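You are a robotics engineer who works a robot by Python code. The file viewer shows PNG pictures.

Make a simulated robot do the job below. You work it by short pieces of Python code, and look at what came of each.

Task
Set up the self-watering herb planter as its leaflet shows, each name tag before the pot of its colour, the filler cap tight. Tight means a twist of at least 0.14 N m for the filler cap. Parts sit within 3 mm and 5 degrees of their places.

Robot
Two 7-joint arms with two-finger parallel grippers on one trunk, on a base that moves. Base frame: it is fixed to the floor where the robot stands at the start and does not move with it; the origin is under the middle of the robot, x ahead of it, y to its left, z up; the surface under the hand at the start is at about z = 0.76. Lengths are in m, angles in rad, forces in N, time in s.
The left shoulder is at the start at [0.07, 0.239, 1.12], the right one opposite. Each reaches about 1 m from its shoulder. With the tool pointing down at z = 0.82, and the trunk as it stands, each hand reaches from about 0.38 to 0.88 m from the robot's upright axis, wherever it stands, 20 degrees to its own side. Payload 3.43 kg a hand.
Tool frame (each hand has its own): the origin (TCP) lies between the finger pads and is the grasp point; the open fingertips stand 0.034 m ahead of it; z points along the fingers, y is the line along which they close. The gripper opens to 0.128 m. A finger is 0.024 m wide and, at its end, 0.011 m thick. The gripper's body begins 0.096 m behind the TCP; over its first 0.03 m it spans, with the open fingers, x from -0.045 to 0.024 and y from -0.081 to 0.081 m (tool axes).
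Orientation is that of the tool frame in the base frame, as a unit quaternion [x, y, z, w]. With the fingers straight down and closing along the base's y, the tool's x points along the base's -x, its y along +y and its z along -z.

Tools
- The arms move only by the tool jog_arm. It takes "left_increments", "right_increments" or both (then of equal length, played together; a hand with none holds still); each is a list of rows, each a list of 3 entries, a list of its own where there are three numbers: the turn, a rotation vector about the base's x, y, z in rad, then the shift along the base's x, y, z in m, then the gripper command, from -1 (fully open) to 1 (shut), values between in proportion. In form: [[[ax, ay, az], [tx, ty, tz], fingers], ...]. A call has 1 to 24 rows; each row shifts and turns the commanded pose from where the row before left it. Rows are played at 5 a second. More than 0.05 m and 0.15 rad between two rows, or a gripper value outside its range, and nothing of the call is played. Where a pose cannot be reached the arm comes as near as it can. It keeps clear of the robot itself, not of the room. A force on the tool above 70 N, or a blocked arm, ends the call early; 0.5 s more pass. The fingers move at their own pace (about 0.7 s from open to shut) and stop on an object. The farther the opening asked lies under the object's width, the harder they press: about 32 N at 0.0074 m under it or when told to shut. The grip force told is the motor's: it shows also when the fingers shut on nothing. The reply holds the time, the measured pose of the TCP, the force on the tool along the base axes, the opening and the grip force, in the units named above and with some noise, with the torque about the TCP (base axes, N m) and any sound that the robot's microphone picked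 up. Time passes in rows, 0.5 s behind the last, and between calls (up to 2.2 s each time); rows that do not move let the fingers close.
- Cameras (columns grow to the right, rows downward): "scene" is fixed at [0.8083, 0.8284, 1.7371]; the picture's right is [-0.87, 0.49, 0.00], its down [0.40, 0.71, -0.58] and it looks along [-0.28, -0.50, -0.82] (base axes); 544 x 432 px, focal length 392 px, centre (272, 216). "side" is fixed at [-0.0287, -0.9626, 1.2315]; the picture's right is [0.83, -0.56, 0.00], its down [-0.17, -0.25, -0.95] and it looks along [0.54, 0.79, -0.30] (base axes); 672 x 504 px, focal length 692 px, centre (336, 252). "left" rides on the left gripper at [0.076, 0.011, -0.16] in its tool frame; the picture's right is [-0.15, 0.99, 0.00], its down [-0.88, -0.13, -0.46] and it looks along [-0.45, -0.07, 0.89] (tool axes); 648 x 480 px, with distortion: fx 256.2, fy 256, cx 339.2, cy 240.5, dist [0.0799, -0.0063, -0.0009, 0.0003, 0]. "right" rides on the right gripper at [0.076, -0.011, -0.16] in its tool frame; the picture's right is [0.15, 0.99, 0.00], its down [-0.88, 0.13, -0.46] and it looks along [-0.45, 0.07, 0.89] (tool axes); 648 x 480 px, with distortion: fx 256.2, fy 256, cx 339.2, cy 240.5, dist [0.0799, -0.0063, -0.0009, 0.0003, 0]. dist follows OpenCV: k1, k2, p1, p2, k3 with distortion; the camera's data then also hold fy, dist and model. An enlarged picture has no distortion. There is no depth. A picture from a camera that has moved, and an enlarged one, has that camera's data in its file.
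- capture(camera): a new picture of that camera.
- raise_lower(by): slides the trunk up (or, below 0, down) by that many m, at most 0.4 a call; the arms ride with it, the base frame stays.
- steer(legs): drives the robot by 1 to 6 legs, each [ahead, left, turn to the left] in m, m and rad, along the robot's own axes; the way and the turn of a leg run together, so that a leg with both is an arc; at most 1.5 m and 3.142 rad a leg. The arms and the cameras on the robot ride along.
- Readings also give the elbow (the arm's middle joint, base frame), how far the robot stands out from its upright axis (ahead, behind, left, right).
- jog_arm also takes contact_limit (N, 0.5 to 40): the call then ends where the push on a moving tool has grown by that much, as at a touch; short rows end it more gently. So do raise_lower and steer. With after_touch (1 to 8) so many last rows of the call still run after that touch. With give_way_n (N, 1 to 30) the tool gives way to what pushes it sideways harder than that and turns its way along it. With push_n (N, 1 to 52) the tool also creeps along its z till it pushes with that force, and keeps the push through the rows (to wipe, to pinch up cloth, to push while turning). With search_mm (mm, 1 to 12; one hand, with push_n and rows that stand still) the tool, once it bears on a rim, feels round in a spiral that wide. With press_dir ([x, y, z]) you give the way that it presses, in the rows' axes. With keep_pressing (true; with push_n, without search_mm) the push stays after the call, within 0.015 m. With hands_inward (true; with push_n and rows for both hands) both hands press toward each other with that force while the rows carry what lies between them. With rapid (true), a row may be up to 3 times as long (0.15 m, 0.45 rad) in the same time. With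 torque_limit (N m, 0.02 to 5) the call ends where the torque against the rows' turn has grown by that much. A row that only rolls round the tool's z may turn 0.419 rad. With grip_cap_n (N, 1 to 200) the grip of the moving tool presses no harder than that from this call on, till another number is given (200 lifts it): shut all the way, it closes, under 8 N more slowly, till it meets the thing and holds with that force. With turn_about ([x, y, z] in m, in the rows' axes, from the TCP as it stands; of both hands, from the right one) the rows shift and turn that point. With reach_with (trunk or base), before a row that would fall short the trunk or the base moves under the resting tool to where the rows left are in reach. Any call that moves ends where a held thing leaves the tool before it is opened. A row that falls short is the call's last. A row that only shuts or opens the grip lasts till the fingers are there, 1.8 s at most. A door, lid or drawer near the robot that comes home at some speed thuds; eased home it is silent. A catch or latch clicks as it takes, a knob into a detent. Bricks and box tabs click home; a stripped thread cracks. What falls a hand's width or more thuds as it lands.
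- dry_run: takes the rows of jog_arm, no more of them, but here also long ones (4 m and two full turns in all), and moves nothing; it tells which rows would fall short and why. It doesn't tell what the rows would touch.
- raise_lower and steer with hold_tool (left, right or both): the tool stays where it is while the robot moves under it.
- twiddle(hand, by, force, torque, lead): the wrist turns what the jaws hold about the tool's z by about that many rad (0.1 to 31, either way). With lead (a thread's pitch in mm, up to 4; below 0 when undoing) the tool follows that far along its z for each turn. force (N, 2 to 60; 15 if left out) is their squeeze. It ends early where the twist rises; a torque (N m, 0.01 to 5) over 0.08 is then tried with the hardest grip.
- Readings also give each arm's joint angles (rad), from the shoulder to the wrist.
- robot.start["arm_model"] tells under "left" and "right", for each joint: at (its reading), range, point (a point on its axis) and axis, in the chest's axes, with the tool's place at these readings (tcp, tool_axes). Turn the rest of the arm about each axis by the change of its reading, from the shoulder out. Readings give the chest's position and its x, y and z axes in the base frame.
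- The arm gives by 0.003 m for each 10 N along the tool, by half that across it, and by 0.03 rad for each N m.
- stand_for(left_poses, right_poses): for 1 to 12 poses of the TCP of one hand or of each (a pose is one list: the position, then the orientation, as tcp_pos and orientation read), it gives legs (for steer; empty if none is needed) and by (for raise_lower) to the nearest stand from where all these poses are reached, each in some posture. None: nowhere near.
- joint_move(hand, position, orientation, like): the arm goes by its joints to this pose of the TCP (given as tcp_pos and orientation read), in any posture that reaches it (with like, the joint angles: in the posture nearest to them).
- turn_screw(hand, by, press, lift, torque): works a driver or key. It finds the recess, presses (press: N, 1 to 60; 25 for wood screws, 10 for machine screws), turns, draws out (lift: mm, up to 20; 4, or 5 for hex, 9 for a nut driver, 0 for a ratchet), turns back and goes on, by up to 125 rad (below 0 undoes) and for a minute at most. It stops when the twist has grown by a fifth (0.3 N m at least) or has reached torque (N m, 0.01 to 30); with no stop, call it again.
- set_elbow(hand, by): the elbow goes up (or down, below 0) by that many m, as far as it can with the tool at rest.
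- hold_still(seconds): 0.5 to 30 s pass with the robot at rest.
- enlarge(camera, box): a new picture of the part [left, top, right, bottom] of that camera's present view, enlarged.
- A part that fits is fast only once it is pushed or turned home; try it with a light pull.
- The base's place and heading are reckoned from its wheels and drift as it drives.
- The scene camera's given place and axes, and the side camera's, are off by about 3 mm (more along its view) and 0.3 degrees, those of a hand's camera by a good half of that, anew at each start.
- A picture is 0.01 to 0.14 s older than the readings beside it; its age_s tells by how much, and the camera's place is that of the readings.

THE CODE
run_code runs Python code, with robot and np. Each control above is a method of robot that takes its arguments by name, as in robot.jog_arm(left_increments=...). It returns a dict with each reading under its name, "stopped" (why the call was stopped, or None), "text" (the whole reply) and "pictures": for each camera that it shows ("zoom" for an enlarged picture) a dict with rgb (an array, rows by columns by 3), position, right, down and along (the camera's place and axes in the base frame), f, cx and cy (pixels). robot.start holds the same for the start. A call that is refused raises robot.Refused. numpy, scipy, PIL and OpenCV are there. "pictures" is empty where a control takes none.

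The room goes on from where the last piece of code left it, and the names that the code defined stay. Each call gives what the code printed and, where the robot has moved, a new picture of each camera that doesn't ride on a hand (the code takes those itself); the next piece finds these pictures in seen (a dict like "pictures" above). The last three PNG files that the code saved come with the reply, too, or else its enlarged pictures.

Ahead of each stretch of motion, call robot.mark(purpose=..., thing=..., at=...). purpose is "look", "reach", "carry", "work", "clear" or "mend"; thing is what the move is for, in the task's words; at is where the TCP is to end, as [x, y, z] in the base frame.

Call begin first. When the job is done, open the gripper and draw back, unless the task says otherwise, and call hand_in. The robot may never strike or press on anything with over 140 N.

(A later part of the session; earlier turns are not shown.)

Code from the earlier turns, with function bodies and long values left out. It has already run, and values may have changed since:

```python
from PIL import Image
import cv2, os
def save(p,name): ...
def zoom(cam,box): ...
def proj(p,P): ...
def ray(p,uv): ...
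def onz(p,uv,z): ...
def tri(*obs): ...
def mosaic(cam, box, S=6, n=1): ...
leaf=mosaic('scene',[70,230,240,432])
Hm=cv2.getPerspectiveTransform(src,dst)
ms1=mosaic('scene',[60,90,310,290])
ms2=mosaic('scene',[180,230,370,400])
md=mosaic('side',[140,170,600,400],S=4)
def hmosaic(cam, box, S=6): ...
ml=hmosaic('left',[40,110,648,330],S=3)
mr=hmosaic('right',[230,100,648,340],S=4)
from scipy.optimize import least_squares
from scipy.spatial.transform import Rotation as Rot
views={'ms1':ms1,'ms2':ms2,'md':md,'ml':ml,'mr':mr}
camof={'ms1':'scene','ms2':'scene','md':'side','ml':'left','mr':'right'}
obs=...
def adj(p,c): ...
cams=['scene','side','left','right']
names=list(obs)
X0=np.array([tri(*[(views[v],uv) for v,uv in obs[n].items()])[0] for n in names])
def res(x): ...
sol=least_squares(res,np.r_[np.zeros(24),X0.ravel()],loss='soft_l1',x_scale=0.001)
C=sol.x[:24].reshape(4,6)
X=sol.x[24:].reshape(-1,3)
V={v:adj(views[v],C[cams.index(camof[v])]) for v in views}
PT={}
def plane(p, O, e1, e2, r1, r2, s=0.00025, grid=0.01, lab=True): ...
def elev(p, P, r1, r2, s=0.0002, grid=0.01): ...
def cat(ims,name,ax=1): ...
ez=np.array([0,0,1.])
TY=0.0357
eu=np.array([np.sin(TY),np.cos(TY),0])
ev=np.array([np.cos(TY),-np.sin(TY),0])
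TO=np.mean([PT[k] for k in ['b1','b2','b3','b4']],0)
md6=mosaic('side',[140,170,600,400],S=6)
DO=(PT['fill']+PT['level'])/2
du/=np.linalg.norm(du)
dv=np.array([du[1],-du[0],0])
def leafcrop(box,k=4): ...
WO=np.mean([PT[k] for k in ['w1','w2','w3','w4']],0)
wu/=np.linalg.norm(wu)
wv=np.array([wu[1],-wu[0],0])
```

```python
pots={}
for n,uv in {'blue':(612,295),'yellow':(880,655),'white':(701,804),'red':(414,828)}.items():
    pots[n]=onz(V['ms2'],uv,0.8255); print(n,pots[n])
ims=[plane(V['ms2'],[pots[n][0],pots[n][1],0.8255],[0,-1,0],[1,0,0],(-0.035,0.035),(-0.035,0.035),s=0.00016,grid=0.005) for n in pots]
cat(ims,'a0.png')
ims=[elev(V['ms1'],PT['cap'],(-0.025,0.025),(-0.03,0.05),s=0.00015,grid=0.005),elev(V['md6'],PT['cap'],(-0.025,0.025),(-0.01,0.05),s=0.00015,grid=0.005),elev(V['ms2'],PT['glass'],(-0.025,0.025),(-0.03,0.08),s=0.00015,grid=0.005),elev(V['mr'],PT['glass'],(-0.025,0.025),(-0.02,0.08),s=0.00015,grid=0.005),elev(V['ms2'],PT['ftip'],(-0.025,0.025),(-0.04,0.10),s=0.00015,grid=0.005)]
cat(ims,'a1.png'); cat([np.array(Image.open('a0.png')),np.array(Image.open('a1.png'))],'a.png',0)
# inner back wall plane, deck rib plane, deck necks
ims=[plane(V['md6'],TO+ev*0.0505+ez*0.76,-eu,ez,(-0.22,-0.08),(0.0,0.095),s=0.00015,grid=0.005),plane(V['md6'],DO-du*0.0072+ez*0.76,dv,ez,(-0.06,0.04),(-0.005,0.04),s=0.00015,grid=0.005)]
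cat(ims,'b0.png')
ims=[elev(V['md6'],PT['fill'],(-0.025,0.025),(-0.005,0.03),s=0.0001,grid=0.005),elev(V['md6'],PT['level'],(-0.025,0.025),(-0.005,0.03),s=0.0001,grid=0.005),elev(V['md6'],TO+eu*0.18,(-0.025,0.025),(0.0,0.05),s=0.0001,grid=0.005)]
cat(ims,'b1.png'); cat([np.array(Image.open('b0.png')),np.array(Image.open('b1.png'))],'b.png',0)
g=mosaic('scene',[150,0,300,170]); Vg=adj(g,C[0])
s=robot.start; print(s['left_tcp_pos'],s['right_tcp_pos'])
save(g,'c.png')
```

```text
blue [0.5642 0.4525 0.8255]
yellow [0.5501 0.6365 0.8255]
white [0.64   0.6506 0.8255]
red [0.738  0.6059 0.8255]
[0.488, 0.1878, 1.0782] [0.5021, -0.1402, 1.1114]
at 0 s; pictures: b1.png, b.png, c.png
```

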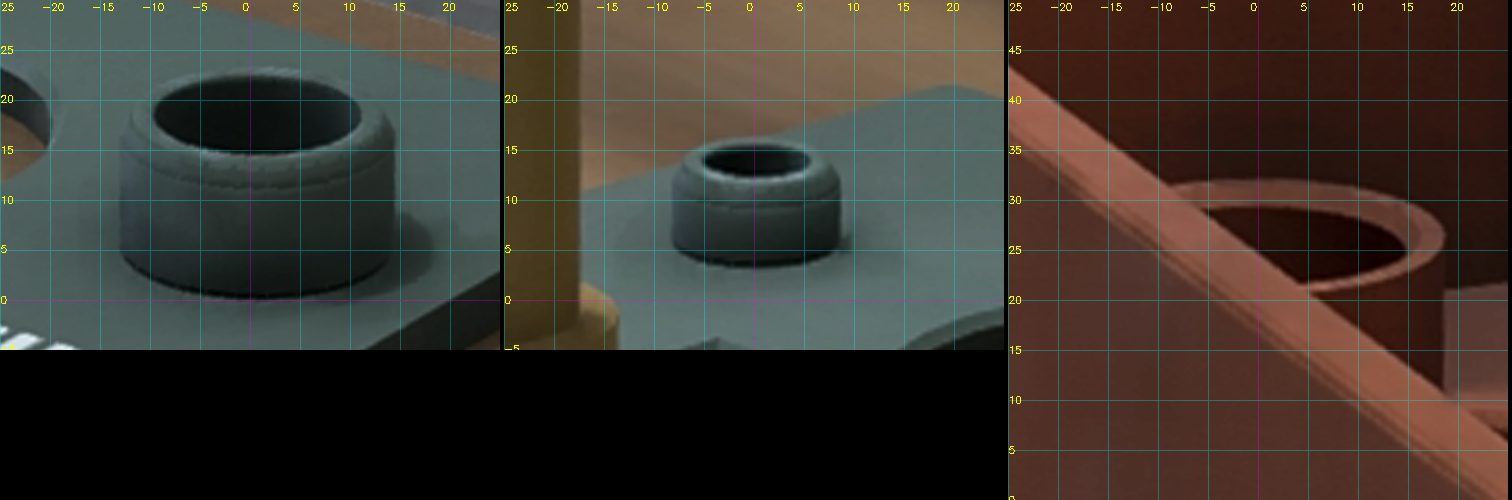

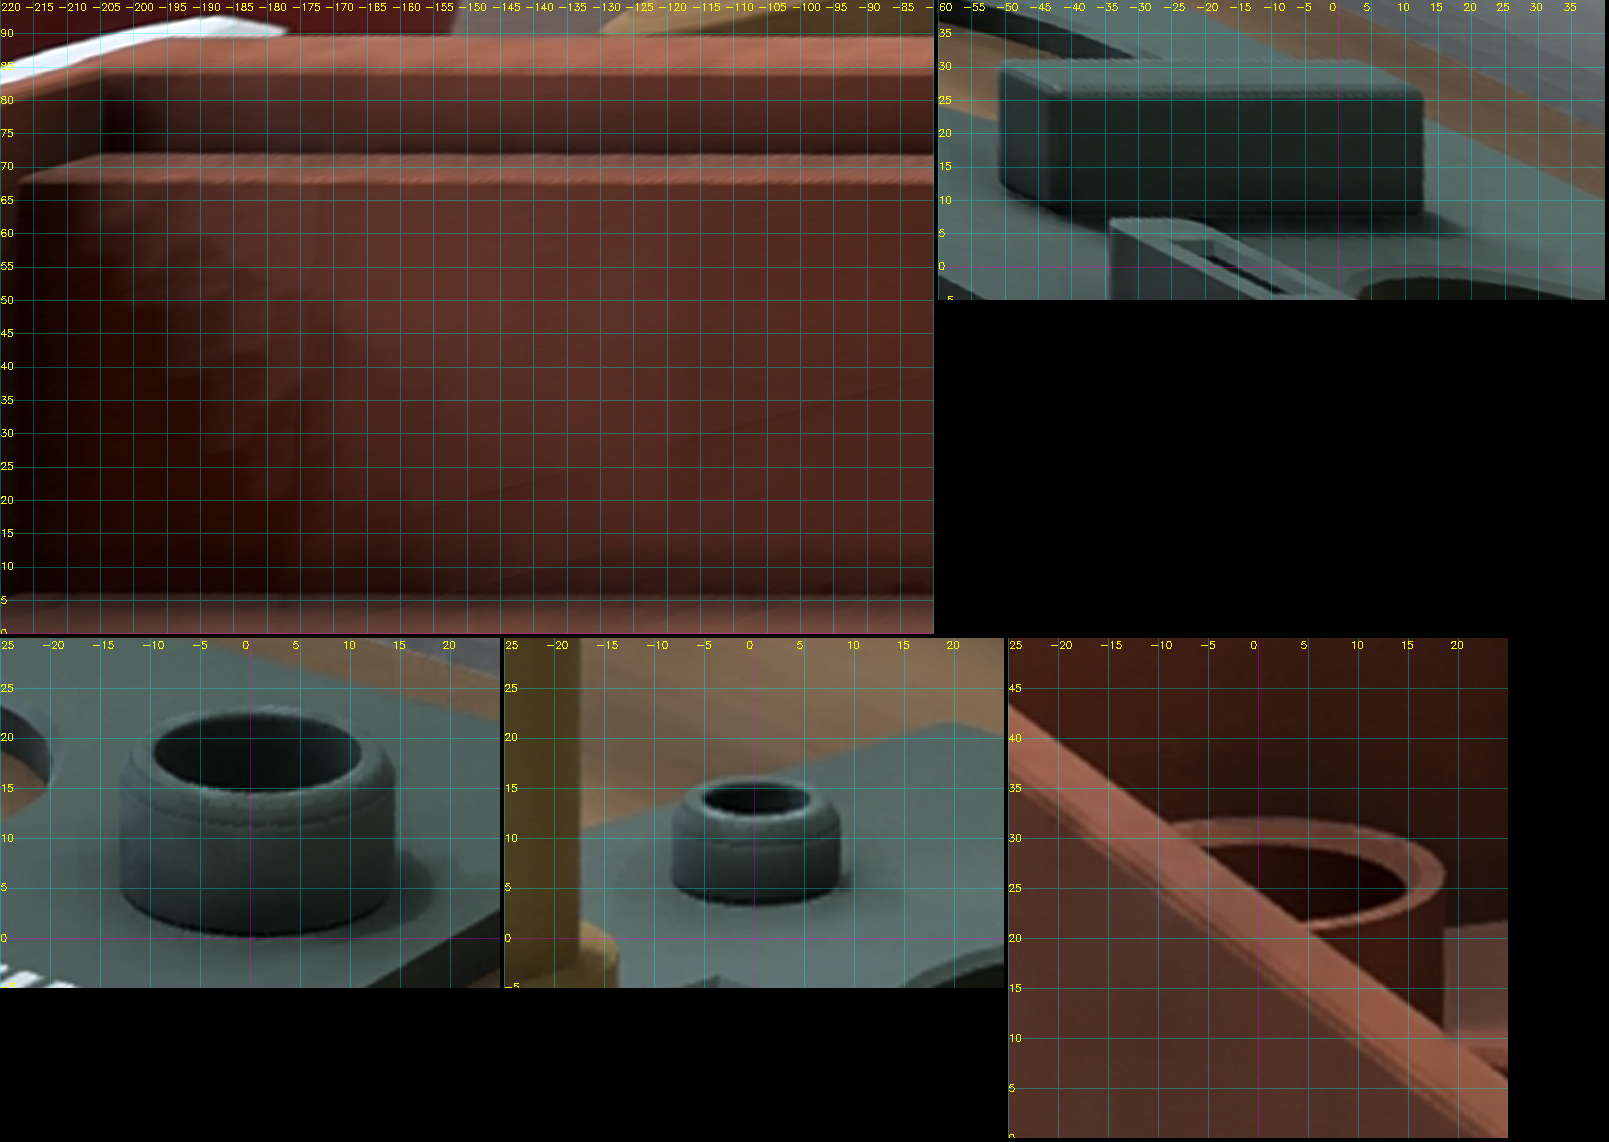

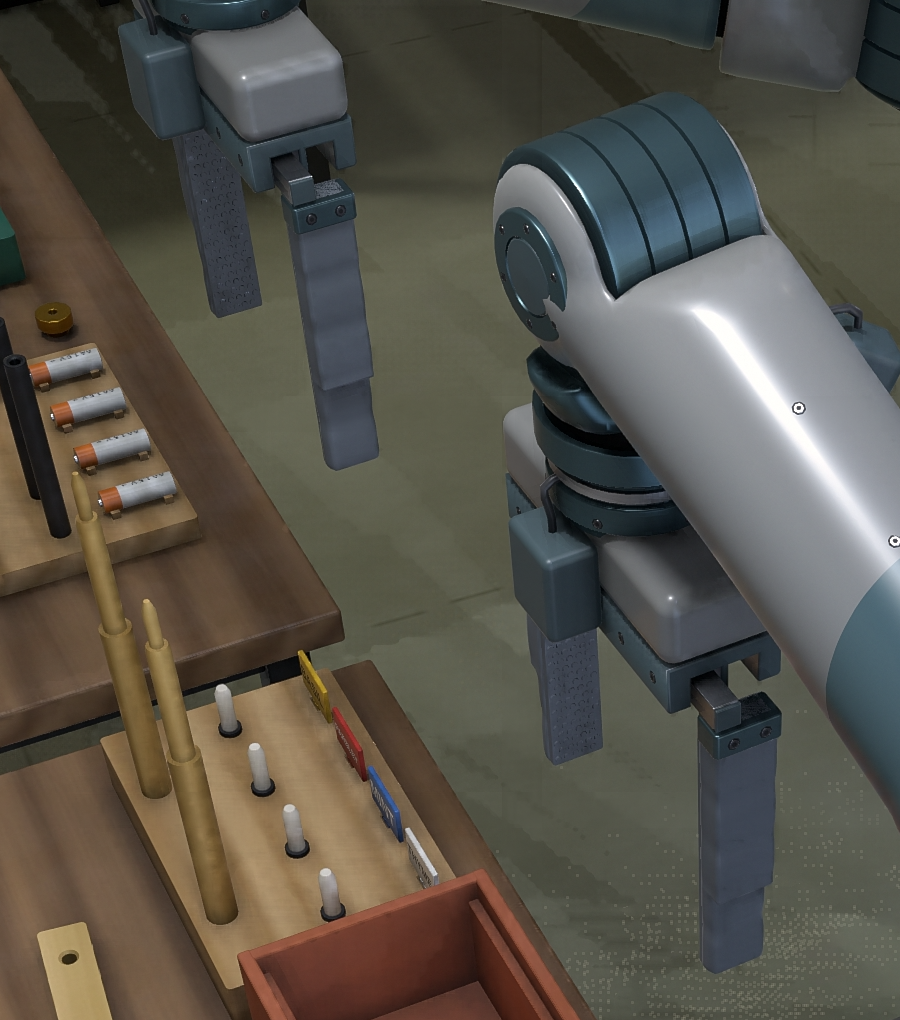

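View /workdir/runs/start0/a.png

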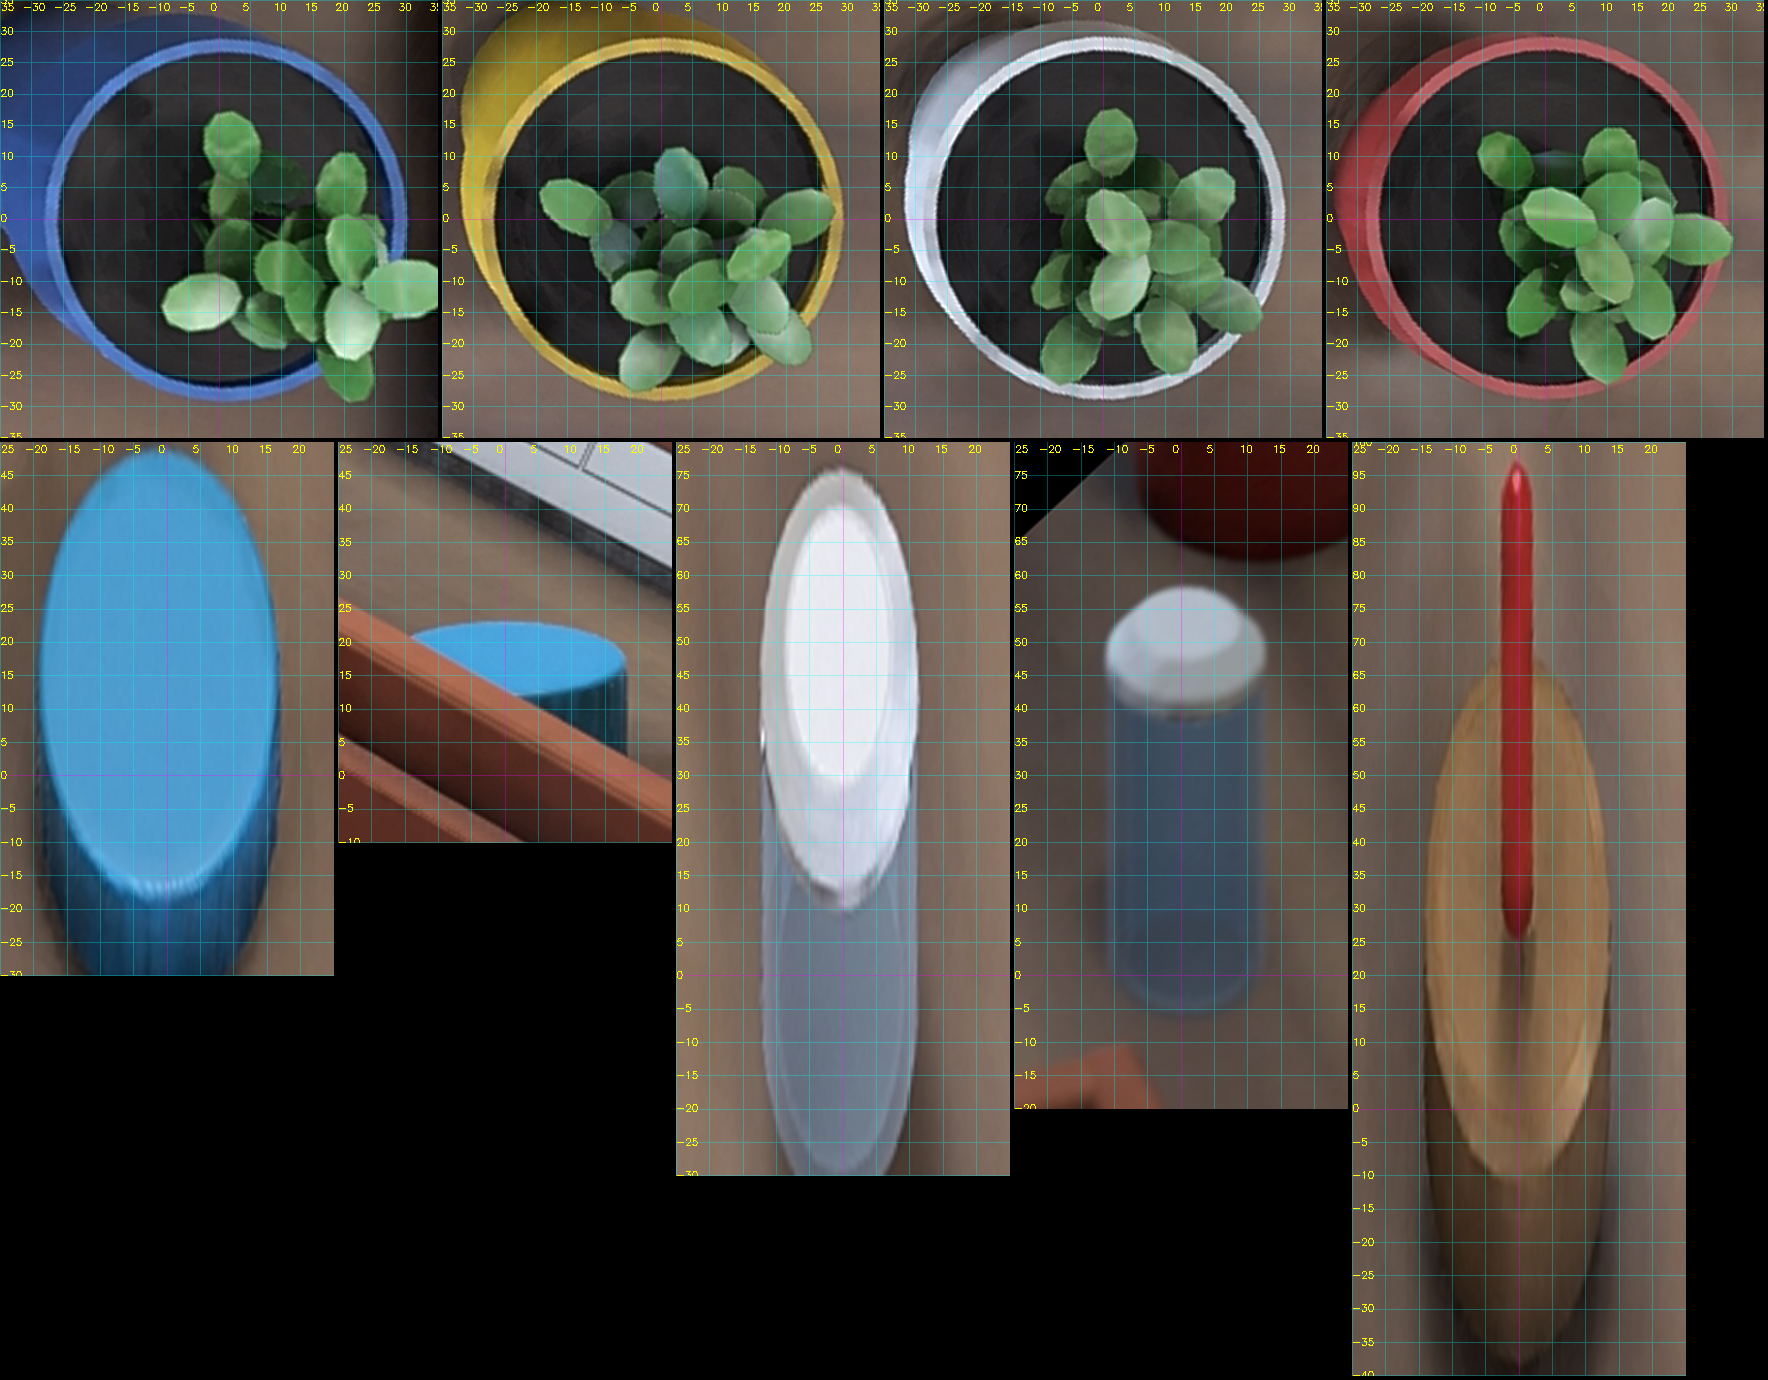

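```python
Lb=onz(V['ms1'],(665,1072),0.765); print('leaf bottom',Lb,onz(V['md'],(800,315),0.765))
Sc=adj(robot.start['pictures']['scene'],C[0]); Sd=adj(robot.start['pictures']['side'],C[1])
Lb2=onz(Sc,(229,421),0.765); print(Lb2)
ld=(Lb2-Lb)/np.linalg.norm(Lb2-Lb); o,d=ray(V['ms1'],(98,900)); t=((Lb-o)@ld)/(d@ld); print('leaf top',o+t*d)
print('table corner',onz(Sc,(370,364),0.76),onz(V['ms1'],(912,120),0.76))
def Rdown(yaw=0,tilt=0):
    # yaw about base z; tilt>0: fingers point down and forward (hand's own ahead)
    return Rot.from_euler('z',yaw)*Rot.from_euler('y',-tilt)*Rot.from_quat([0,1,0,0])
print(Rdown(0,0.3).as_matrix())
def pose(p,R): return [float(x) for x in list(p)+list(R.as_quat())]
for nm,h,ps in [('deck R0','right',[pose([0.9,-0.084,0.80],Rdown(0.025))]),('deck R15','right',[pose([0.89,-0.084,0.80],Rdown(0.025,0.26))]),('deck L0','left',[pose([0.9,-0.084,0.80],Rdown(0.025))]),
  ('pots','left',[pose([*pots[n][:2],0.835],Rdown(0)) for n in pots]),('float','left',[pose([0.738,0.502,0.86],Rdown(0))]),('b4','right',[pose([0.57,0.297,0.83],Rdown(0))]),('rail','right',[pose([0.778,-0.012,0.80],Rdown(1.55))])]:
    r=robot.stand_for(**{h+'_poses':ps}); print(nm,r['text'])
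```

```text
leaf bottom [0.8015 0.2502 0.765 ] [0.8038 0.2512 0.765 ]
[0.8238 0.6701 0.765 ]
leaf top [0.955  0.242  1.0239]
table corner [0.4735 0.7237 0.76  ] [ 0.4262 -0.3115  0.76  ]
[[-0.9553  0.      0.2955]
 [ 0.      1.      0.    ]
 [-0.2955  0.     -0.9553]]
deck R0 legs: [[0.225, 0.075, 0.0]]
by: 0.0
deck R15 legs: [[0.15, 0.075, 0.0]]
by: -0.1
deck L0 legs: [[0.15, -0.075, 0.0], [0.0, 0.0, -0.524]]
by: 0.0
pots legs: [[0.15, 0.075, 0.0]]
by: 0.0
float legs: [[0.15, 0.0, 0.0]]
by: 0.0
b4 legs: [[0.15, 0.075, 0.0]]
by: 0.0
rail legs: [[0.15, 0.0, 0.0]]
by: 0.0
at 0 s; pictures: scene, side
```

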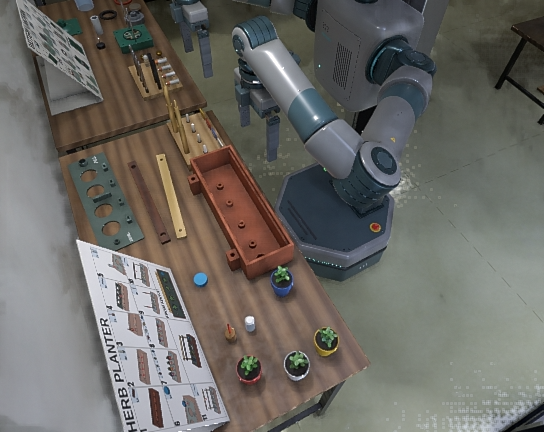

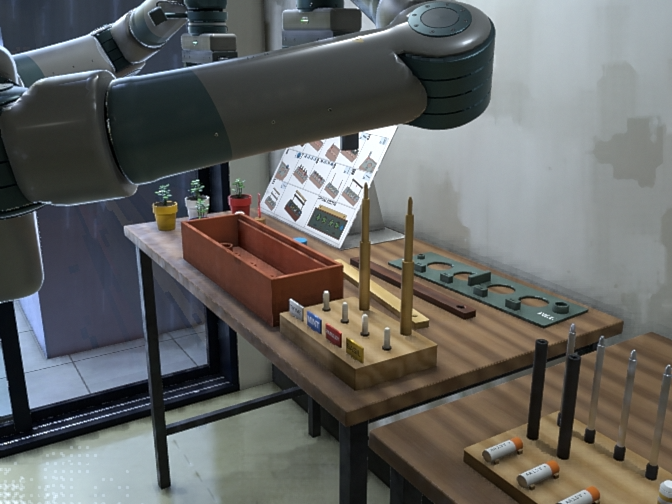

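```python
AM=robot.start['arm_model']
def rodr(a,t):
    K=np.array([[0,-a[2],a[1]],[a[2],0,-a[0]],[-a[1],a[0],0]]); return np.eye(3)+np.sin(t)*K+(1-np.cos(t))*K@K
for h in AM:
    for k in ['at','range','point','axis','tcp','tool_axes']: AM[h][k]=np.array(AM[h][k],float)
    AM[h]['axis']/=np.linalg.norm(AM[h]['axis'],axis=1)[:,None]
def fk(h,q,jac=False):
    m=AM[h]; R=np.eye(3); t=np.zeros(3); pts=[]; axs=[]
    for i in range(7):
        pts.append(R@m['point'][i]+t); axs.append(R@m['axis'][i])
        Ri=rodr(m['axis'][i],q[i]-m['at'][i]); ti=m['point'][i]-Ri@m['point'][i]
        t=R@ti+t; R=R@Ri
    p=R@m['tcp']+t; Rt=R@m['tool_axes'].T
    pts=np.array(pts); axs=np.array(axs)
    if jac: return p,Rt,pts,np.vstack([np.cross(axs,p-pts).T,axs.T])
    return p,Rt,pts
def ik(h,p,R,q0,it=80,marg=0.03):
    m=AM[h]; q=np.array(q0,float); lo=m['range'][:,0]+marg; hi=m['range'][:,1]-marg
    for _ in range(it):
        pp,Rt,pts,J=fk(h,q,True); e=np.r_[p-pp,0.3*Rot.from_matrix(R@Rt.T).as_rotvec()]; J[3:]*=0.3
        if np.linalg.norm(e)<2e-4: break
        Jf=J.copy()
        for _ in range(2):
            dq=Jf.T@np.linalg.solve(Jf@Jf.T+4e-4*np.eye(6),e)
            bad=((q<=lo+1e-9)&(dq<0))|((q>=hi-1e-9)&(dq>0))
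            if not bad.any(): break
            Jf[:,bad]=0
        dq*=min(1,0.25/max(1e-9,np.abs(dq).max())); q=np.clip(q+dq,lo,hi)
    return q,np.linalg.norm(e),pts
for h in AM:
    m=AM[h]; print(h,np.linalg.norm(m['point'][3]-m['point'][1]),np.linalg.norm(m['point'][5]-m['point'][3]),np.linalg.norm(m['tcp']-m['point'][5]))
    q=m['at'].copy()
    for e in [0.035,0.3,0.5,1,1.5,2,2.5]:
        q[3]=e; P=fk(h,q)[2]; print(e,np.linalg.norm(P[5]-P[1]))
r=robot.dry_run(right_increments=[[[0,0,0],[0.04,0.05,-0.27],-1]]); print(r['text']); print(r.keys())
r=robot.dry_run(right_increments=[[[0,0,0],[0.07,0.43,-0.27],-1]]); print(r['text'])
r=robot.dry_run(right_increments=[[[0,0,0],[0.4,0.06,-0.3],-1]]); print(r['text'])
```

```text
left 0.42969394922432874 0.338122877072818 0.2359068672167048
0.035 0.7660249028261231
0.3 0.7662829448598716
0.5 0.7577019747896673
1 0.7040142201716346
1.5 0.6074599451404693
2 0.47458405851819097
2.5 0.3154443110354897
right 0.42965875994793823 0.33821753354904593 0.23600614398782077
0.035 0.7660836532955265
0.3 0.766342686168367
0.5 0.7577613982408105
1 0.7040687771682669
1.5 0.6075036077998959
2 0.47460993059361445
2.5 0.31544165379852906
every row is in reach
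dict_keys(['stopped', 'text', 'every row is in reach', 'pictures'])
right hand would fall short: row 1 (row 1: the arm would meet the other arm; short by 0.243 m and 0.0 rad; no clear posture reaches the last pose from here; it does with the base 0.0 m ahead and 0.1 to the left; it does with the tool turned by [0.262, 0.0, 0.0] rad about the base axes; with reach_with the robot looks for a place from which the rows are in reach)
right hand would fall short: row 1 (row 1: the arm is stretched; short by 0.099 m and 0.0 rad; no clear posture reaches the last pose from here; it does with the base 0.2 m ahead and 0.0 to the left; with reach_with the robot looks for a place from which the rows are in reach)
at 0 s; pictures: scene, side
```

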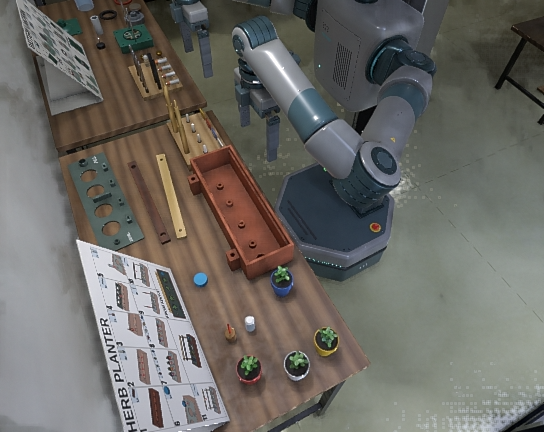

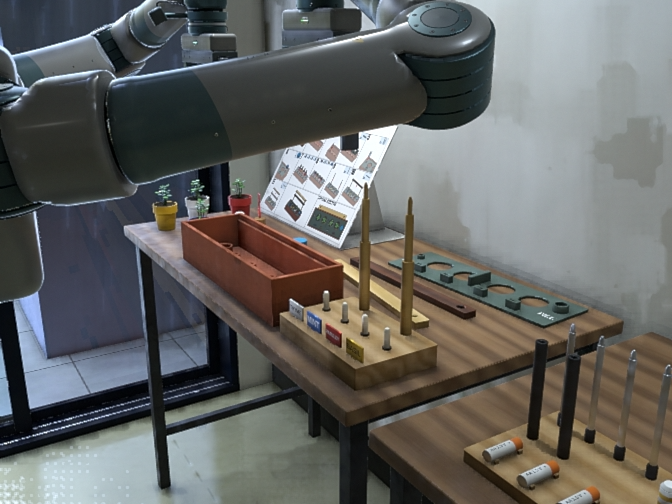

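```python
def T(u,v,z): return TO+eu*u+ev*v+ez*z
y0=-TY
keys=[('right','w1',[0.533,-0.254,0.84],Rdown(y0,0.2)),('right','w4',[0.54,-0.086,0.84],Rdown(y0,0.2)),('right','b4',T(0.12,-0.005,0.83),Rdown(y0,0.2)),('right','b1',T(-0.12,-0.005,0.83),Rdown(y0,0.2)),
('left','float',[0.738,0.502,0.865],Rdown(y0)),('left','fl2',T(0.18,0,0.87),Rdown(y0)),
('right','deck',[0.899,-0.084,0.805],Rdown(0.025)),('right','deck2',T(0,-0.011,0.88),Rdown(y0)),
('left','cap',[0.742,0.324,0.80],Rdown(y0)),('left','cap2',T(-0.178,0,0.88),Rdown(y0)),
('left','red',[0.738,0.606,0.84],Rdown(y0)),('left','red2',T(-0.12,0,0.87),Rdown(y0)),('left','blue2',T(0.12,0,0.87),Rdown(y0)),
('right','tag1',[0.483,-0.251,0.835],Rdown(y0+np.pi/2)),('right','tag4',[0.49,-0.083,0.835],Rdown(y0+np.pi/2)),('right','ts4',T(0.12,-0.056,0.89),Rdown(y0+np.pi/2)),('right','ts1',T(-0.12,-0.056,0.89),Rdown(y0+np.pi/2)),
('right','post',[0.595,-0.229,1.0],Rdown(y0)),('right','sL',T(0.15,0.073,1.0),Rdown(y0)),('right','rail',[0.778,-0.012,0.8],Rdown(np.pi/2)),('right','rail2',T(0,0.073,1.08),Rdown(np.pi/2))]
def margins(h,q): m=AM[h]['range']; return np.minimum(q-m[:,0],m[:,1]-q)
def bestik(h,p,R,q0):
    q,e,pts=ik(h,p,R,q0)
    for k in range(25):
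        J=fk(h,q,True)[3]; n=np.linalg.svd(J)[2][-1]
        c=lambda q: np.sum(np.exp(-margins(h,q)/0.2))
        s=-np.sign(c(q+0.01*n)-c(q-0.01*n))*0.15*(0.88**k)
        q,e,pts=ik(h,p,R,q+s*n,it=6)
    return q,e,pts
def evalst(bx,by,dz,verbose=False):
    ch=np.array([bx+0.005,by,1.119+dz]); out=[]
    for h,n,p,R in keys:
        q,e,pts=bestik(h,np.array(p)-ch,R.as_matrix(),AM[h]['at']); mg=margins(h,q)
        out.append((n,round(float(mg.min()),2) if e<0.002 else -1,int(mg.argmin())+1))
        if verbose: print(h,n,np.round(q,2),round(e,4),pts[3]+ch)
    return out
for st in [(0.11,0.08,0.1),(0.13,0.08,0.15),(0.15,0.08,0.2),(0.13,0.12,0.15)]:
    print(st,[o for o in evalst(*st) if o[1]<0.4])
evalst(0.13,0.10,0.15,True)
```

```text
(0.11, 0.08, 0.1) [('w1', 0.12, 4), ('w4', 0.13, 4), ('b4', 0.17, 2), ('b1', 0.35, 4), ('fl2', 0.3, 4), ('deck', 0.33, 7), ('red', 0.13, 7), ('blue2', 0.29, 4), ('tag1', -1, 3), ('tag4', 0.12, 4), ('ts4', 0.16, 2), ('ts1', 0.28, 4), ('post', 0.34, 4), ('sL', 0.11, 2), ('rail', -1, 3), ('rail2', -1, 7)]
(0.13, 0.08, 0.15) [('w1', 0.15, 4), ('w4', 0.15, 4), ('b4', 0.17, 2), ('b1', 0.37, 4), ('fl2', 0.29, 4), ('deck', 0.37, 7), ('red', 0.15, 7), ('blue2', 0.29, 4), ('tag1', -1, 3), ('tag4', 0.15, 4), ('ts4', 0.15, 2), ('ts1', 0.28, 4), ('post', 0.28, 4), ('sL', 0.12, 2), ('rail', -1, 3), ('rail2', -1, 7)]
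(0.15, 0.08, 0.2) [('w1', 0.19, 4), ('w4', 0.2, 4), ('b4', 0.17, 2), ('fl2', 0.31, 4), ('red', 0.16, 7), ('blue2', 0.3, 4), ('tag1', -1, 3), ('tag4', 0.19, 4), ('ts4', 0.14, 2), ('ts1', 0.3, 4), ('post', 0.24, 4), ('sL', 0.12, 2), ('rail', -1, 3), ('rail2', -1, 7)]
(0.13, 0.12, 0.15) [('w1', 0.19, 4), ('w4', 0.13, 4), ('b4', 0.25, 2), ('b1', 0.31, 4), ('fl2', 0.29, 4), ('deck', 0.33, 7), ('cap2', 0.39, 2), ('red', 0.26, 7), ('blue2', 0.3, 4), ('tag1', -1, 3), ('tag4', 0.13, 4), ('ts4', 0.23, 2), ('ts1', 0.21, 4), ('post', 0.31, 4), ('sL', 0.22, 2), ('rail', -1, 3), ('rail2', -1, 7)]
right w1 [ 0.91  1.25 -1.51  2.35 -2.32  1.25 -1.89] 0.0002 [ 0.3317 -0.5366  1.1705]
right w4 [ 1.22  0.76 -1.87  2.37 -2.34  1.43 -1.38] 0.0002 [ 0.5078 -0.4137  1.1473]
right b4 [ 1.22 -0.19 -1.81  1.62 -2.11  1.5  -1.21] 0.0002 [ 0.5871 -0.0274  1.12  ]
right b1 [ 1.31  0.34 -1.96  2.17 -2.23  1.42 -1.13] 0.0002 [ 0.5979 -0.2545  1.154 ]
left float [ 1.37  0.96 -1.74  1.59 -1.69  1.25 -2.52] 0.0002 [0.467  0.6711 1.2119]
left fl2 [ 1.32  0.94 -1.78  2.22 -1.95  1.34 -1.83] 0.0 [0.4687 0.6662 1.1944]
right deck [ 1.29  0.25 -1.69  0.74 -1.62  1.25 -2.65] 0.0001 [ 0.6062 -0.2138  1.1497]
right deck2 [ 1.41  0.09 -1.84  1.92 -1.82  1.36 -1.23] 0.0 [ 0.6231 -0.145   1.1932]
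left cap [ 1.27  0.64 -1.75  1.57 -1.82  1.22 -2.18] 0.0001 [0.5451 0.5701 1.1583]
left cap2 [ 1.4   0.03 -1.83  1.85 -1.81  1.37 -1.32] 0.0001 [0.6223 0.3223 1.1906]
left red [ 1.32  1.04 -1.74  1.4  -1.63  1.18 -2.8 ] 0.0001 [0.4376 0.6916 1.2056]
left red2 [ 1.4   0.17 -1.85  1.96 -1.85  1.35 -1.33] 0.0001 [0.6202 0.3793 1.188 ]
left blue2 [ 1.35  0.78 -1.82  2.22 -1.95  1.35 -1.68] 0.0002 [0.5165 0.6194 1.1915]
right tag1 [ 1.67  0.99 -2.54  2.42 -2.33  1.04 -2.97] 0.0358 [ 0.4526 -0.4875  1.2678]
right tag4 [ 1.51  0.64 -2.25  2.38 -2.16  1.14 -2.79] 0.0 [ 0.557  -0.3754  1.2272]
right ts4 [ 1.4  -0.21 -1.82  1.7  -1.76  1.38 -2.73] 0.0 [ 0.606  -0.0194  1.195 ]
right ts1 [ 1.56  0.29 -2.05  2.27 -1.89  1.22 -2.63] 0.0002 [ 0.6193 -0.2333  1.2529]
right post [ 1.67  1.12 -1.81  2.22 -1.62  1.43 -2.  ] 0.0 [ 0.4153 -0.5114  1.285 ]
right sL [ 1.6  -0.23 -1.7   1.34 -1.51  1.44 -1.54] 0.0 [ 0.6099 -0.0101  1.2776]
right rail [ 1.7   0.18 -2.54  1.67 -1.83  0.61 -2.97] 0.0742 [ 0.6251 -0.1972  1.2989]
right rail2 [ 1.64  0.15 -1.53  1.81 -1.5   1.6  -2.97] 0.0246 [ 0.628  -0.1613  1.235 ]
at 0 s; pictures: none, as the robot has not moved
```

```python
ST=dict(robot.start)
def upd(r,show=True):
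    global ST
    for k,v in r.items():
        if k not in('pictures',): ST[k]=v
    if show: brief(r)
    return r
def brief(r):
    s=[]
    for h in ['left','right']:
        if h+'_tcp_pos' in r:
            e=(Rot.from_quat(r[h+'_orientation'])*Rot.from_quat([0,1,0,0]).inv()).as_euler('ZYX')
            s.append(f"{h[0].upper()} p={r[h+'_tcp_pos']} yaw/tilt/roll={e[0]:.3f},{-e[1]:.3f},{e[2]:.3f} F={r.get(h+'_force')} M={r.get(h+'_wrist_torque')} w={r.get(h+'_gripper_width')} g={r.get(h+'_finger_force')} el={r.get(h+'_elbow')} q={r.get(h+'_joint angles')}")
    known=('left_','right_','clock','trunk travel','robot x','stands out','chest')
    extra=[l for l in r['text'].split('\n') if not l.startswith(known)]
    print('t',r.get('clock'),'stopped:',r.get('stopped'),extra,'base',r.get('robot x, y, heading'),'chest',r.get('chest position')); print('\n'.join(s))
robot.mark(purpose='reach',thing='wick',at=[0.54,-0.086,0.84])
r=upd(robot.raise_lower(by=0.15,hold_tool='both'))
r=upd(robot.steer(legs=[[0.09,0.11,0]]))
print(r['text'])
```

```text
t 2.7 stopped: None [] base [0.0008, 0.0001, -0.003] chest [0.0061, 0.0008, 1.2663]
L p=[0.4872, 0.1873, 1.0775] yaw/tilt/roll=0.000,-0.002,0.000 F=[-0.1, 1.1, 0.0] M=[0.0, 0.0, 0.01] w=0.128 g=0.1 el=[0.4042, 0.5075, 1.244] q=[1.47, 0.749, -1.295, 2.183, -1.513, 1.782, -1.71]
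R p=[0.5025, -0.1422, 1.1106] yaw/tilt/roll=-0.000,-0.002,-0.002 F=[-0.7, -0.1, 0.0] M=[-0.01, -0.01, 0.02] w=0.1282 g=0.0 el=[0.437, -0.4622, 1.2529] q=[1.501, 0.614, -1.243, 2.096, -1.477, 1.85, -1.656]
t 5.0 stopped: None [] base [0.0873, 0.1084, -0.003] chest [0.096, 0.1124, 1.2678]
L p=[0.5782, 0.299, 1.0792] yaw/tilt/roll=0.000,-0.002,0.000 F=[0.1, 0.0, 0.2] M=[0.0, -0.01, 0.01] w=0.128 g=0.0 el=[0.4934, 0.617, 1.2425] q=[1.471, 0.749, -1.293, 2.182, -1.513, 1.782, -1.712]
R p=[0.5934, -0.0301, 1.1116] yaw/tilt/roll=0.000,-0.002,0.000 F=[-0.1, 0.4, 0.3] M=[0.01, 0.0, 0.0] w=0.1282 g=0.0 el=[0.5287, -0.3503, 1.2544] q=[1.503, 0.614, -1.241, 2.096, -1.473, 1.85, -1.656]
clock: 5.0
left_tcp_pos: [0.5782, 0.299, 1.0792]
left_orientation: [0.0, 1.0, 0.0, -0.001]
left_force: [0.1, 0.0, 0.2]
left_wrist_torque: [0.0, -0.01, 0.01]
left_gripper_width: 0.128
left_finger_force: 0.0
left_joint angles: [1.471, 0.749, -1.293, 2.182, -1.513, 1.782, -1.712]
left_elbow: [0.4934, 0.617, 1.2425]
right_tcp_pos: [0.5934, -0.0301, 1.1116]
right_orientation: [0.0, 1.0, 0.0, -0.001]
right_force: [-0.1, 0.4, 0.3]
right_wrist_torque: [0.01, 0.0, 0.0]
right_gripper_width: 0.1282
right_finger_force: 0.0
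right_joint angles: [1.503, 0.614, -1.241, 2.096, -1.473, 1.85, -1.656]
right_elbow: [0.5287, -0.3503, 1.2544]
trunk travel left (down, up): [-0.748, 0.192]
robot x, y, heading: [0.0873, 0.1084, -0.003]
stands out: [0.548, 0.299, 0.586, 0.539]
chest position: [0.096, 0.1124, 1.2678]
chest axes: [[1.0, 0.0001, -0.0042], [-0.0001, 1.0, -0.0003], [0.0042, 0.0003, 1.0]]
at 5 s; pictures: scene, side
```

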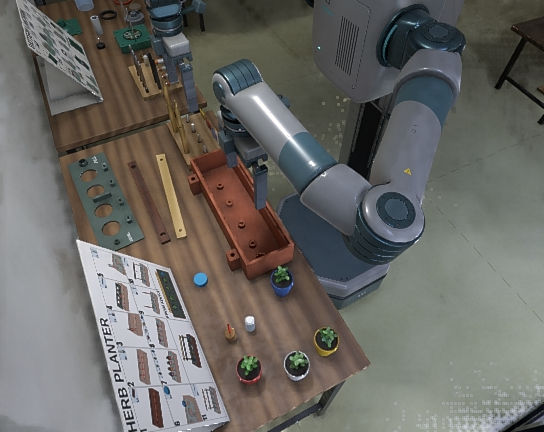

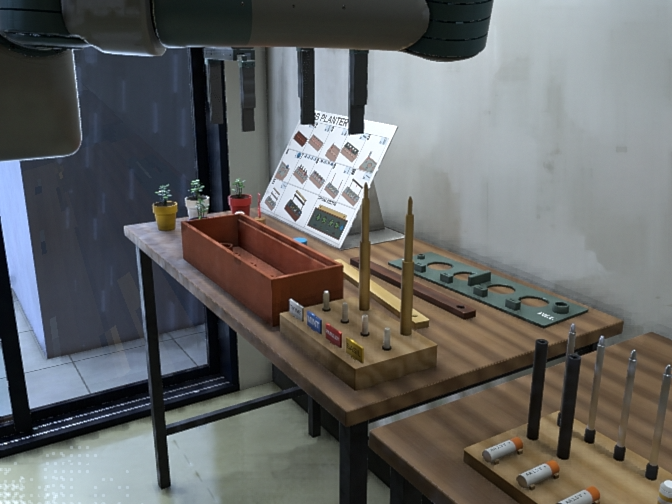

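```python
ml2=hmosaic('left',[60,90,600,330],S=3.5 if False else 3); mr2=hmosaic('right',[130,90,590,330],S=4)
def over(p,pts,name=None,r=5,lab=True):
    im=np.ascontiguousarray(p['rgb'].astype(np.uint8)).copy()
    for n,P in pts.items():
        if (np.array(P)-p['position'])@p['along']<0.02: continue
        uv=proj(p,P)[0]
        if 0<=uv[0]<im.shape[1] and 0<=uv[1]<im.shape[0]:
            c=(int(round(uv[0])),int(round(uv[1]))); cv2.drawMarker(im,c,(0,255,0),cv2.MARKER_CROSS,2*r,1)
            if lab: cv2.putText(im,n,(c[0]+12,c[1]-12),0,0.45,(0,255,0),1)
    if name: Image.fromarray(im).save(name)
    return im
over(adj(ml2,C[2]),PT,'a.png'); over(adj(mr2,C[3]),PT,'b.png')
```

```text
at 5 s; pictures: a.png, b.png
```

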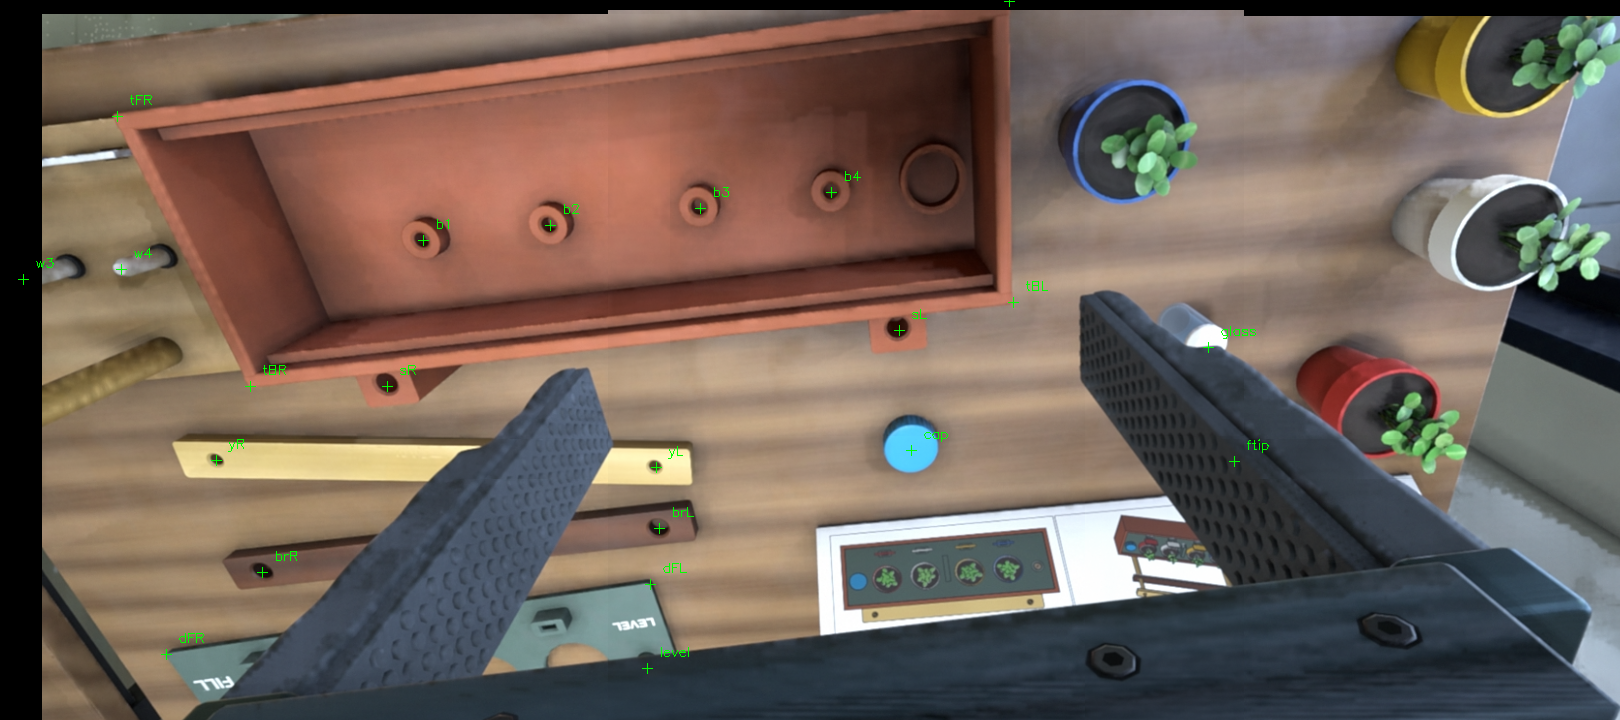

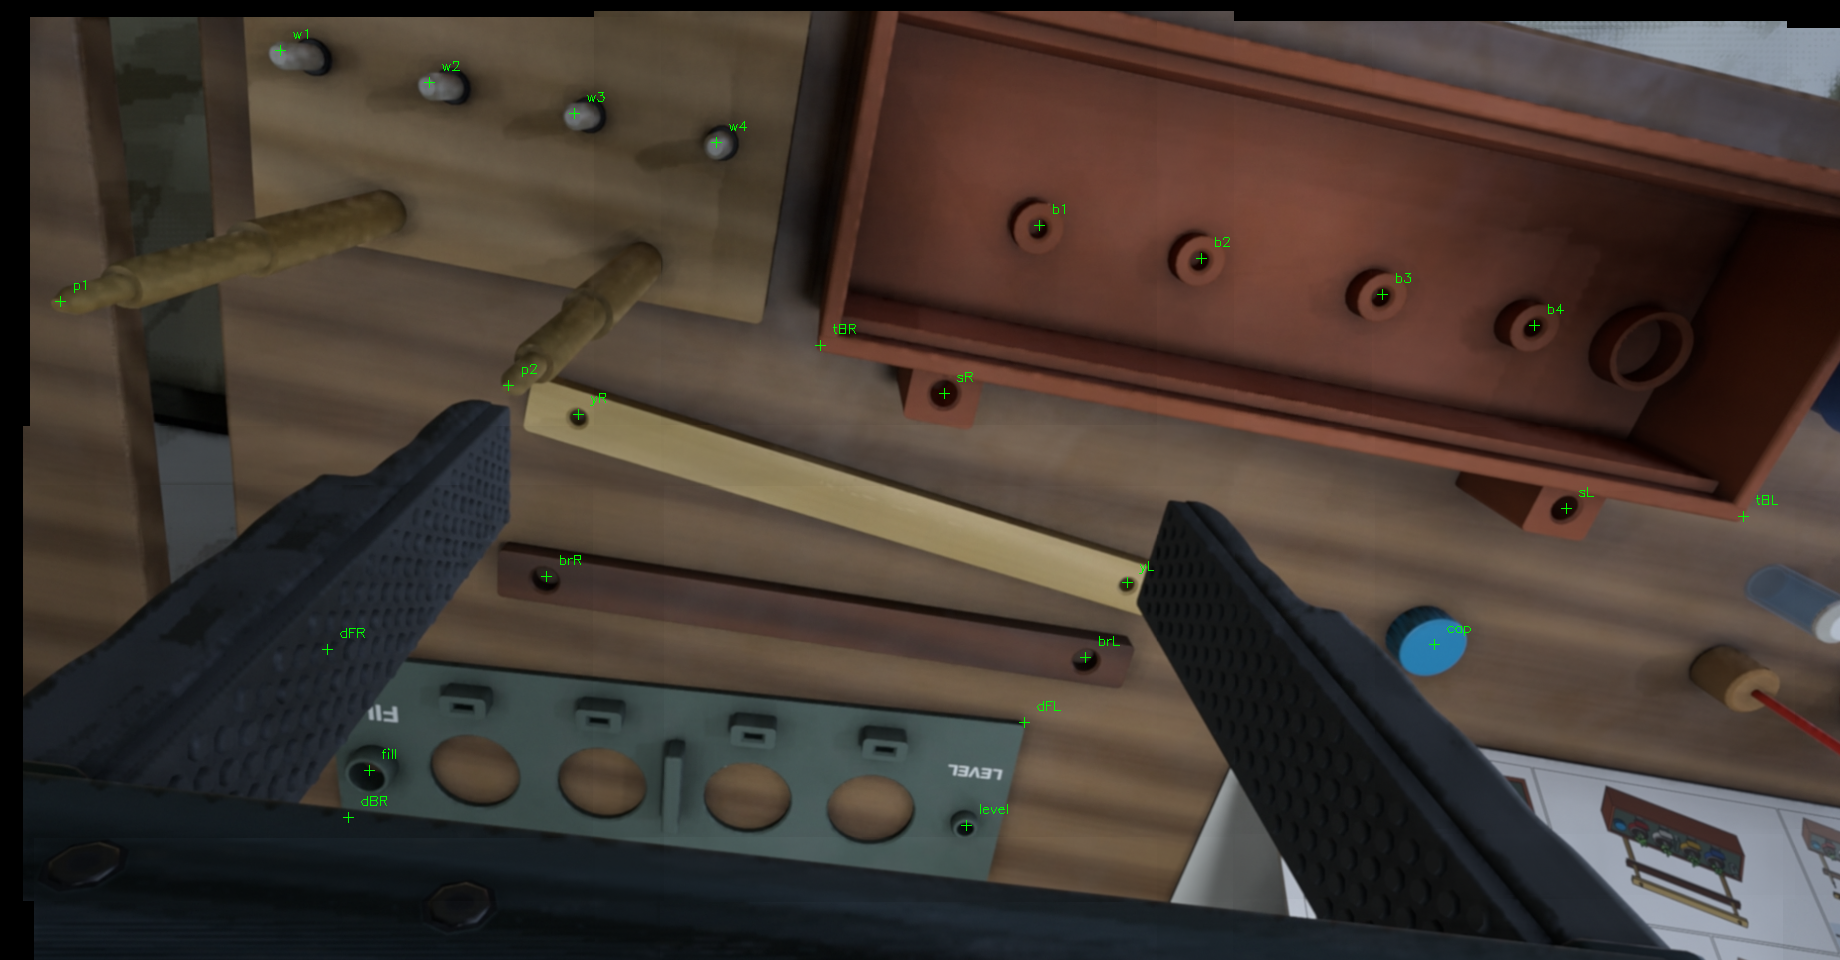

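```python
from scipy.ndimage import map_coordinates, gaussian_filter
def circ(p,P,r,band=0.0015,free_r=True,arc=None,it=3,show=False):
    P=np.array(P,float); im=p['rgb'].astype(np.float32); im=np.log(gaussian_filter(im,(0.8,0.8,0))+12)
    th=np.linspace(0,2*np.pi,120,endpoint=False) if arc is None else np.linspace(arc[0],arc[1],80)
    D=np.stack([np.cos(th),np.sin(th),0*th],1)
    for k in range(it):
        s=np.linspace(-band,band,41)
        Q=P+D[:,None,:]*(r+s)[None,:,None]; uv=proj(p,Q.reshape(-1,3))
        val=np.stack([map_coordinates(im[...,c],[uv[:,1],uv[:,0]],order=1) for c in range(3)],-1).reshape(len(th),len(s),3)
        g=np.linalg.norm(np.gradient(val,axis=1),axis=2); j=g.argmax(1); w=np.sqrt(np.minimum(g.max(1),np.percentile(g.max(1),60))); w/=w.max(); w[(j==0)|(j==len(s)-1)]=0
        f=lambda x: w*(D[:,:2]@x[:2]+(x[2] if free_r else 0)-s[j])/0.00012
        so=least_squares(lambda x:np.r_[f(x),x[2]/0.001],np.zeros(3),loss='cauchy',x_scale=1e-4); x=so.x
        P[:2]+=x[:2]; r+=x[2] if free_r else 0; band*=0.7
    inl=float(np.mean((np.abs(f(x))<1.5)&(w>0)))
    if show:
        sc=r*3/220; im2=plane(p,P,[0,-1,0],[1,0,0],(-1.5*r,1.5*r),(-1.5*r,1.5*r),s=sc,grid=0); cv2.circle(im2,(110,110),int(round(r/sc)),(0,255,0),1); return P,r,inl,im2[:219,:219]
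    return P,r,inl
views.update({'ml2':ml2,'mr2':mr2}); camof.update({'ml2':'left','mr2':'right'})
V['ml2']=adj(ml2,C[2]); V['mr2']=adj(mr2,C[3])
rows=[]; cobs={}
for v in ['ms1','ml','mr','ml2','mr2']:
    ims=[]
    for n,r_ in [('b1',0.0108),('b2',0.0108),('b3',0.0108),('b4',0.0108),('sR',0.007),('sL',0.007),('cap',0.0177)]:
        P,rr,inl,im=circ(V[v],PT[n],r_,show=True); ims.append(im); cobs[n,v]=(proj(V[v],P)[0],inl)
        print(v,n,np.round((P-PT[n])[:2]*1000,2),round(rr*1000,2),round(inl,2),end=' | ')
    print(); rows.append(np.concatenate(ims,1))
cat(rows,'a.png',0)
# fingertips
def toolpose(h,s=None):
    s=s or ST; return np.array(s[h+'_tcp_pos']),Rot.from_quat(s[h+'_orientation'])
def fingers(h,p,im,w=None,col=(0,255,0)):
    t,R=toolpose(h); w=ST[h+'_gripper_width'] if w is None else w
    for sg in(-1,1):
        pts=np.array([[-0.012,sg*w/2,0.0],[-0.012,sg*w/2,0.034],[0.012,sg*w/2,0.034],[0.012,sg*w/2,0.0],[0.012,sg*w/2,0.034],[0.012,sg*(w/2+0.011),0.034],[-0.012,sg*(w/2+0.011),0.034],[-0.012,sg*w/2,0.034]])
        uv=proj(p,t+R.apply(pts)); cv2.polylines(im,[np.round(uv*16).astype(np.int32)],False,col,1,cv2.LINE_AA,4)
    return im
def look(cam,P,half=None,S=6):
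    # enlarged picture centred on P
    if cam in('scene','side'):
        b=adj(robot.start['pictures'][cam],C[cams.index(cam)]); W,H=(544,432) if cam=='scene' else (672,504)
    else:
        b=robot.capture(camera=cam)['pictures'][cam]; W,H=648,480
    uv=proj(b,P)[0]; tw,th=int(W/S),int(H/S)
    x0=int(np.clip(uv[0]-tw/2,0,W-tw)); y0=int(np.clip(uv[1]-th/2,0,H-th))
    return zoom(cam,[x0,y0,x0+tw,y0+th])
ims=[]; fv={}
for h in ['right','left']:
    t,R=toolpose(h); row=[]
    for cam in ['side','scene']:
        z=look(cam,t+R.apply([0,0,0.02]),S=5); fv[h,cam]=z; p=adj(z,C[cams.index(cam)]); row.append(fingers(h,p,np.ascontiguousarray(z['rgb']).copy()))
    cat(row,'t.png'); ims.append(np.array(Image.open('t.png')))
cat(ims,'b.png',0)
cat([fingers('right',V['mr2'],mr2['rgb'].copy())[330:700,330:1330],fingers('left',V['ml2'],ml2['rgb'].copy())[240:560,400:1300]],'c.png',0)
cat([np.array(Image.open('a.png'))],'a.png')
```

```text
ms1 b1 [ 0.18 -0.71] 10.67 0.7 | ms1 b2 [ 0.02 -1.01] 10.69 0.72 | ms1 b3 [ 0.18 -0.72] 10.71 0.78 | ms1 b4 [ 0.08 -0.37] 10.76 0.76 | ms1 sR [-0.72  0.88] 6.02 0.62 | ms1 sL [-0.16  0.65] 6.01 0.87 | ms1 cap [1.48 0.89] 17.86 0.75 | 
ml b1 [ 0.36 -0.56] 10.83 0.68 | ml b2 [ 0.13 -0.65] 10.84 0.68 | ml b3 [ 0.13 -0.61] 10.81 0.63 | ml b4 [ 0.18 -0.11] 10.86 0.55 | ml sR [-0.33 -0.96] 6.92 0.41 | ml sL [-1.95  0.51] 7.17 0.33 | ml cap [ 0.18 -0.19] 18.29 0.59 | 
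mr b1 [0.24 0.21] 10.97 0.62 | mr b2 [0.16 0.2 ] 10.89 0.57 | mr b3 [0.41 0.03] 10.65 0.68 | mr b4 [0.49 0.57] 10.73 0.48 | mr sR [0.41 0.32] 6.35 0.36 | mr sL [-0.14  0.54] 7.07 0.44 | mr cap [ 1.09 -0.46] 18.39 0.48 | 
ml2 b1 [-0.44 -0.8 ] 10.66 0.76 | ml2 b2 [-0.68 -1.04] 10.76 0.66 | ml2 b3 [-0.73 -0.77] 10.67 0.65 | ml2 b4 [-0.93 -0.54] 10.85 0.78 | ml2 sR [-1.02 -0.16] 6.66 0.27 | ml2 sL [-0.68 -0.81] 6.54 0.35 | ml2 cap [-0.95 -0.3 ] 18.15 0.61 | 
mr2 b1 [ 1.24 -0.16] 10.95 0.75 | mr2 b2 [ 1.3  -0.28] 10.88 0.6 | mr2 b3 [ 1.46 -0.04] 10.95 0.68 | mr2 b4 [1.32 0.54] 10.97 0.61 | mr2 sR [-0.16 -0.37] 5.78 0.84 | mr2 sL [ 0.09 -1.14] 5.71 0.72 | mr2 cap [ 2.14 -0.01] 18.18 0.61 |
at 5 s; pictures: b.png, c.png, a.png
```

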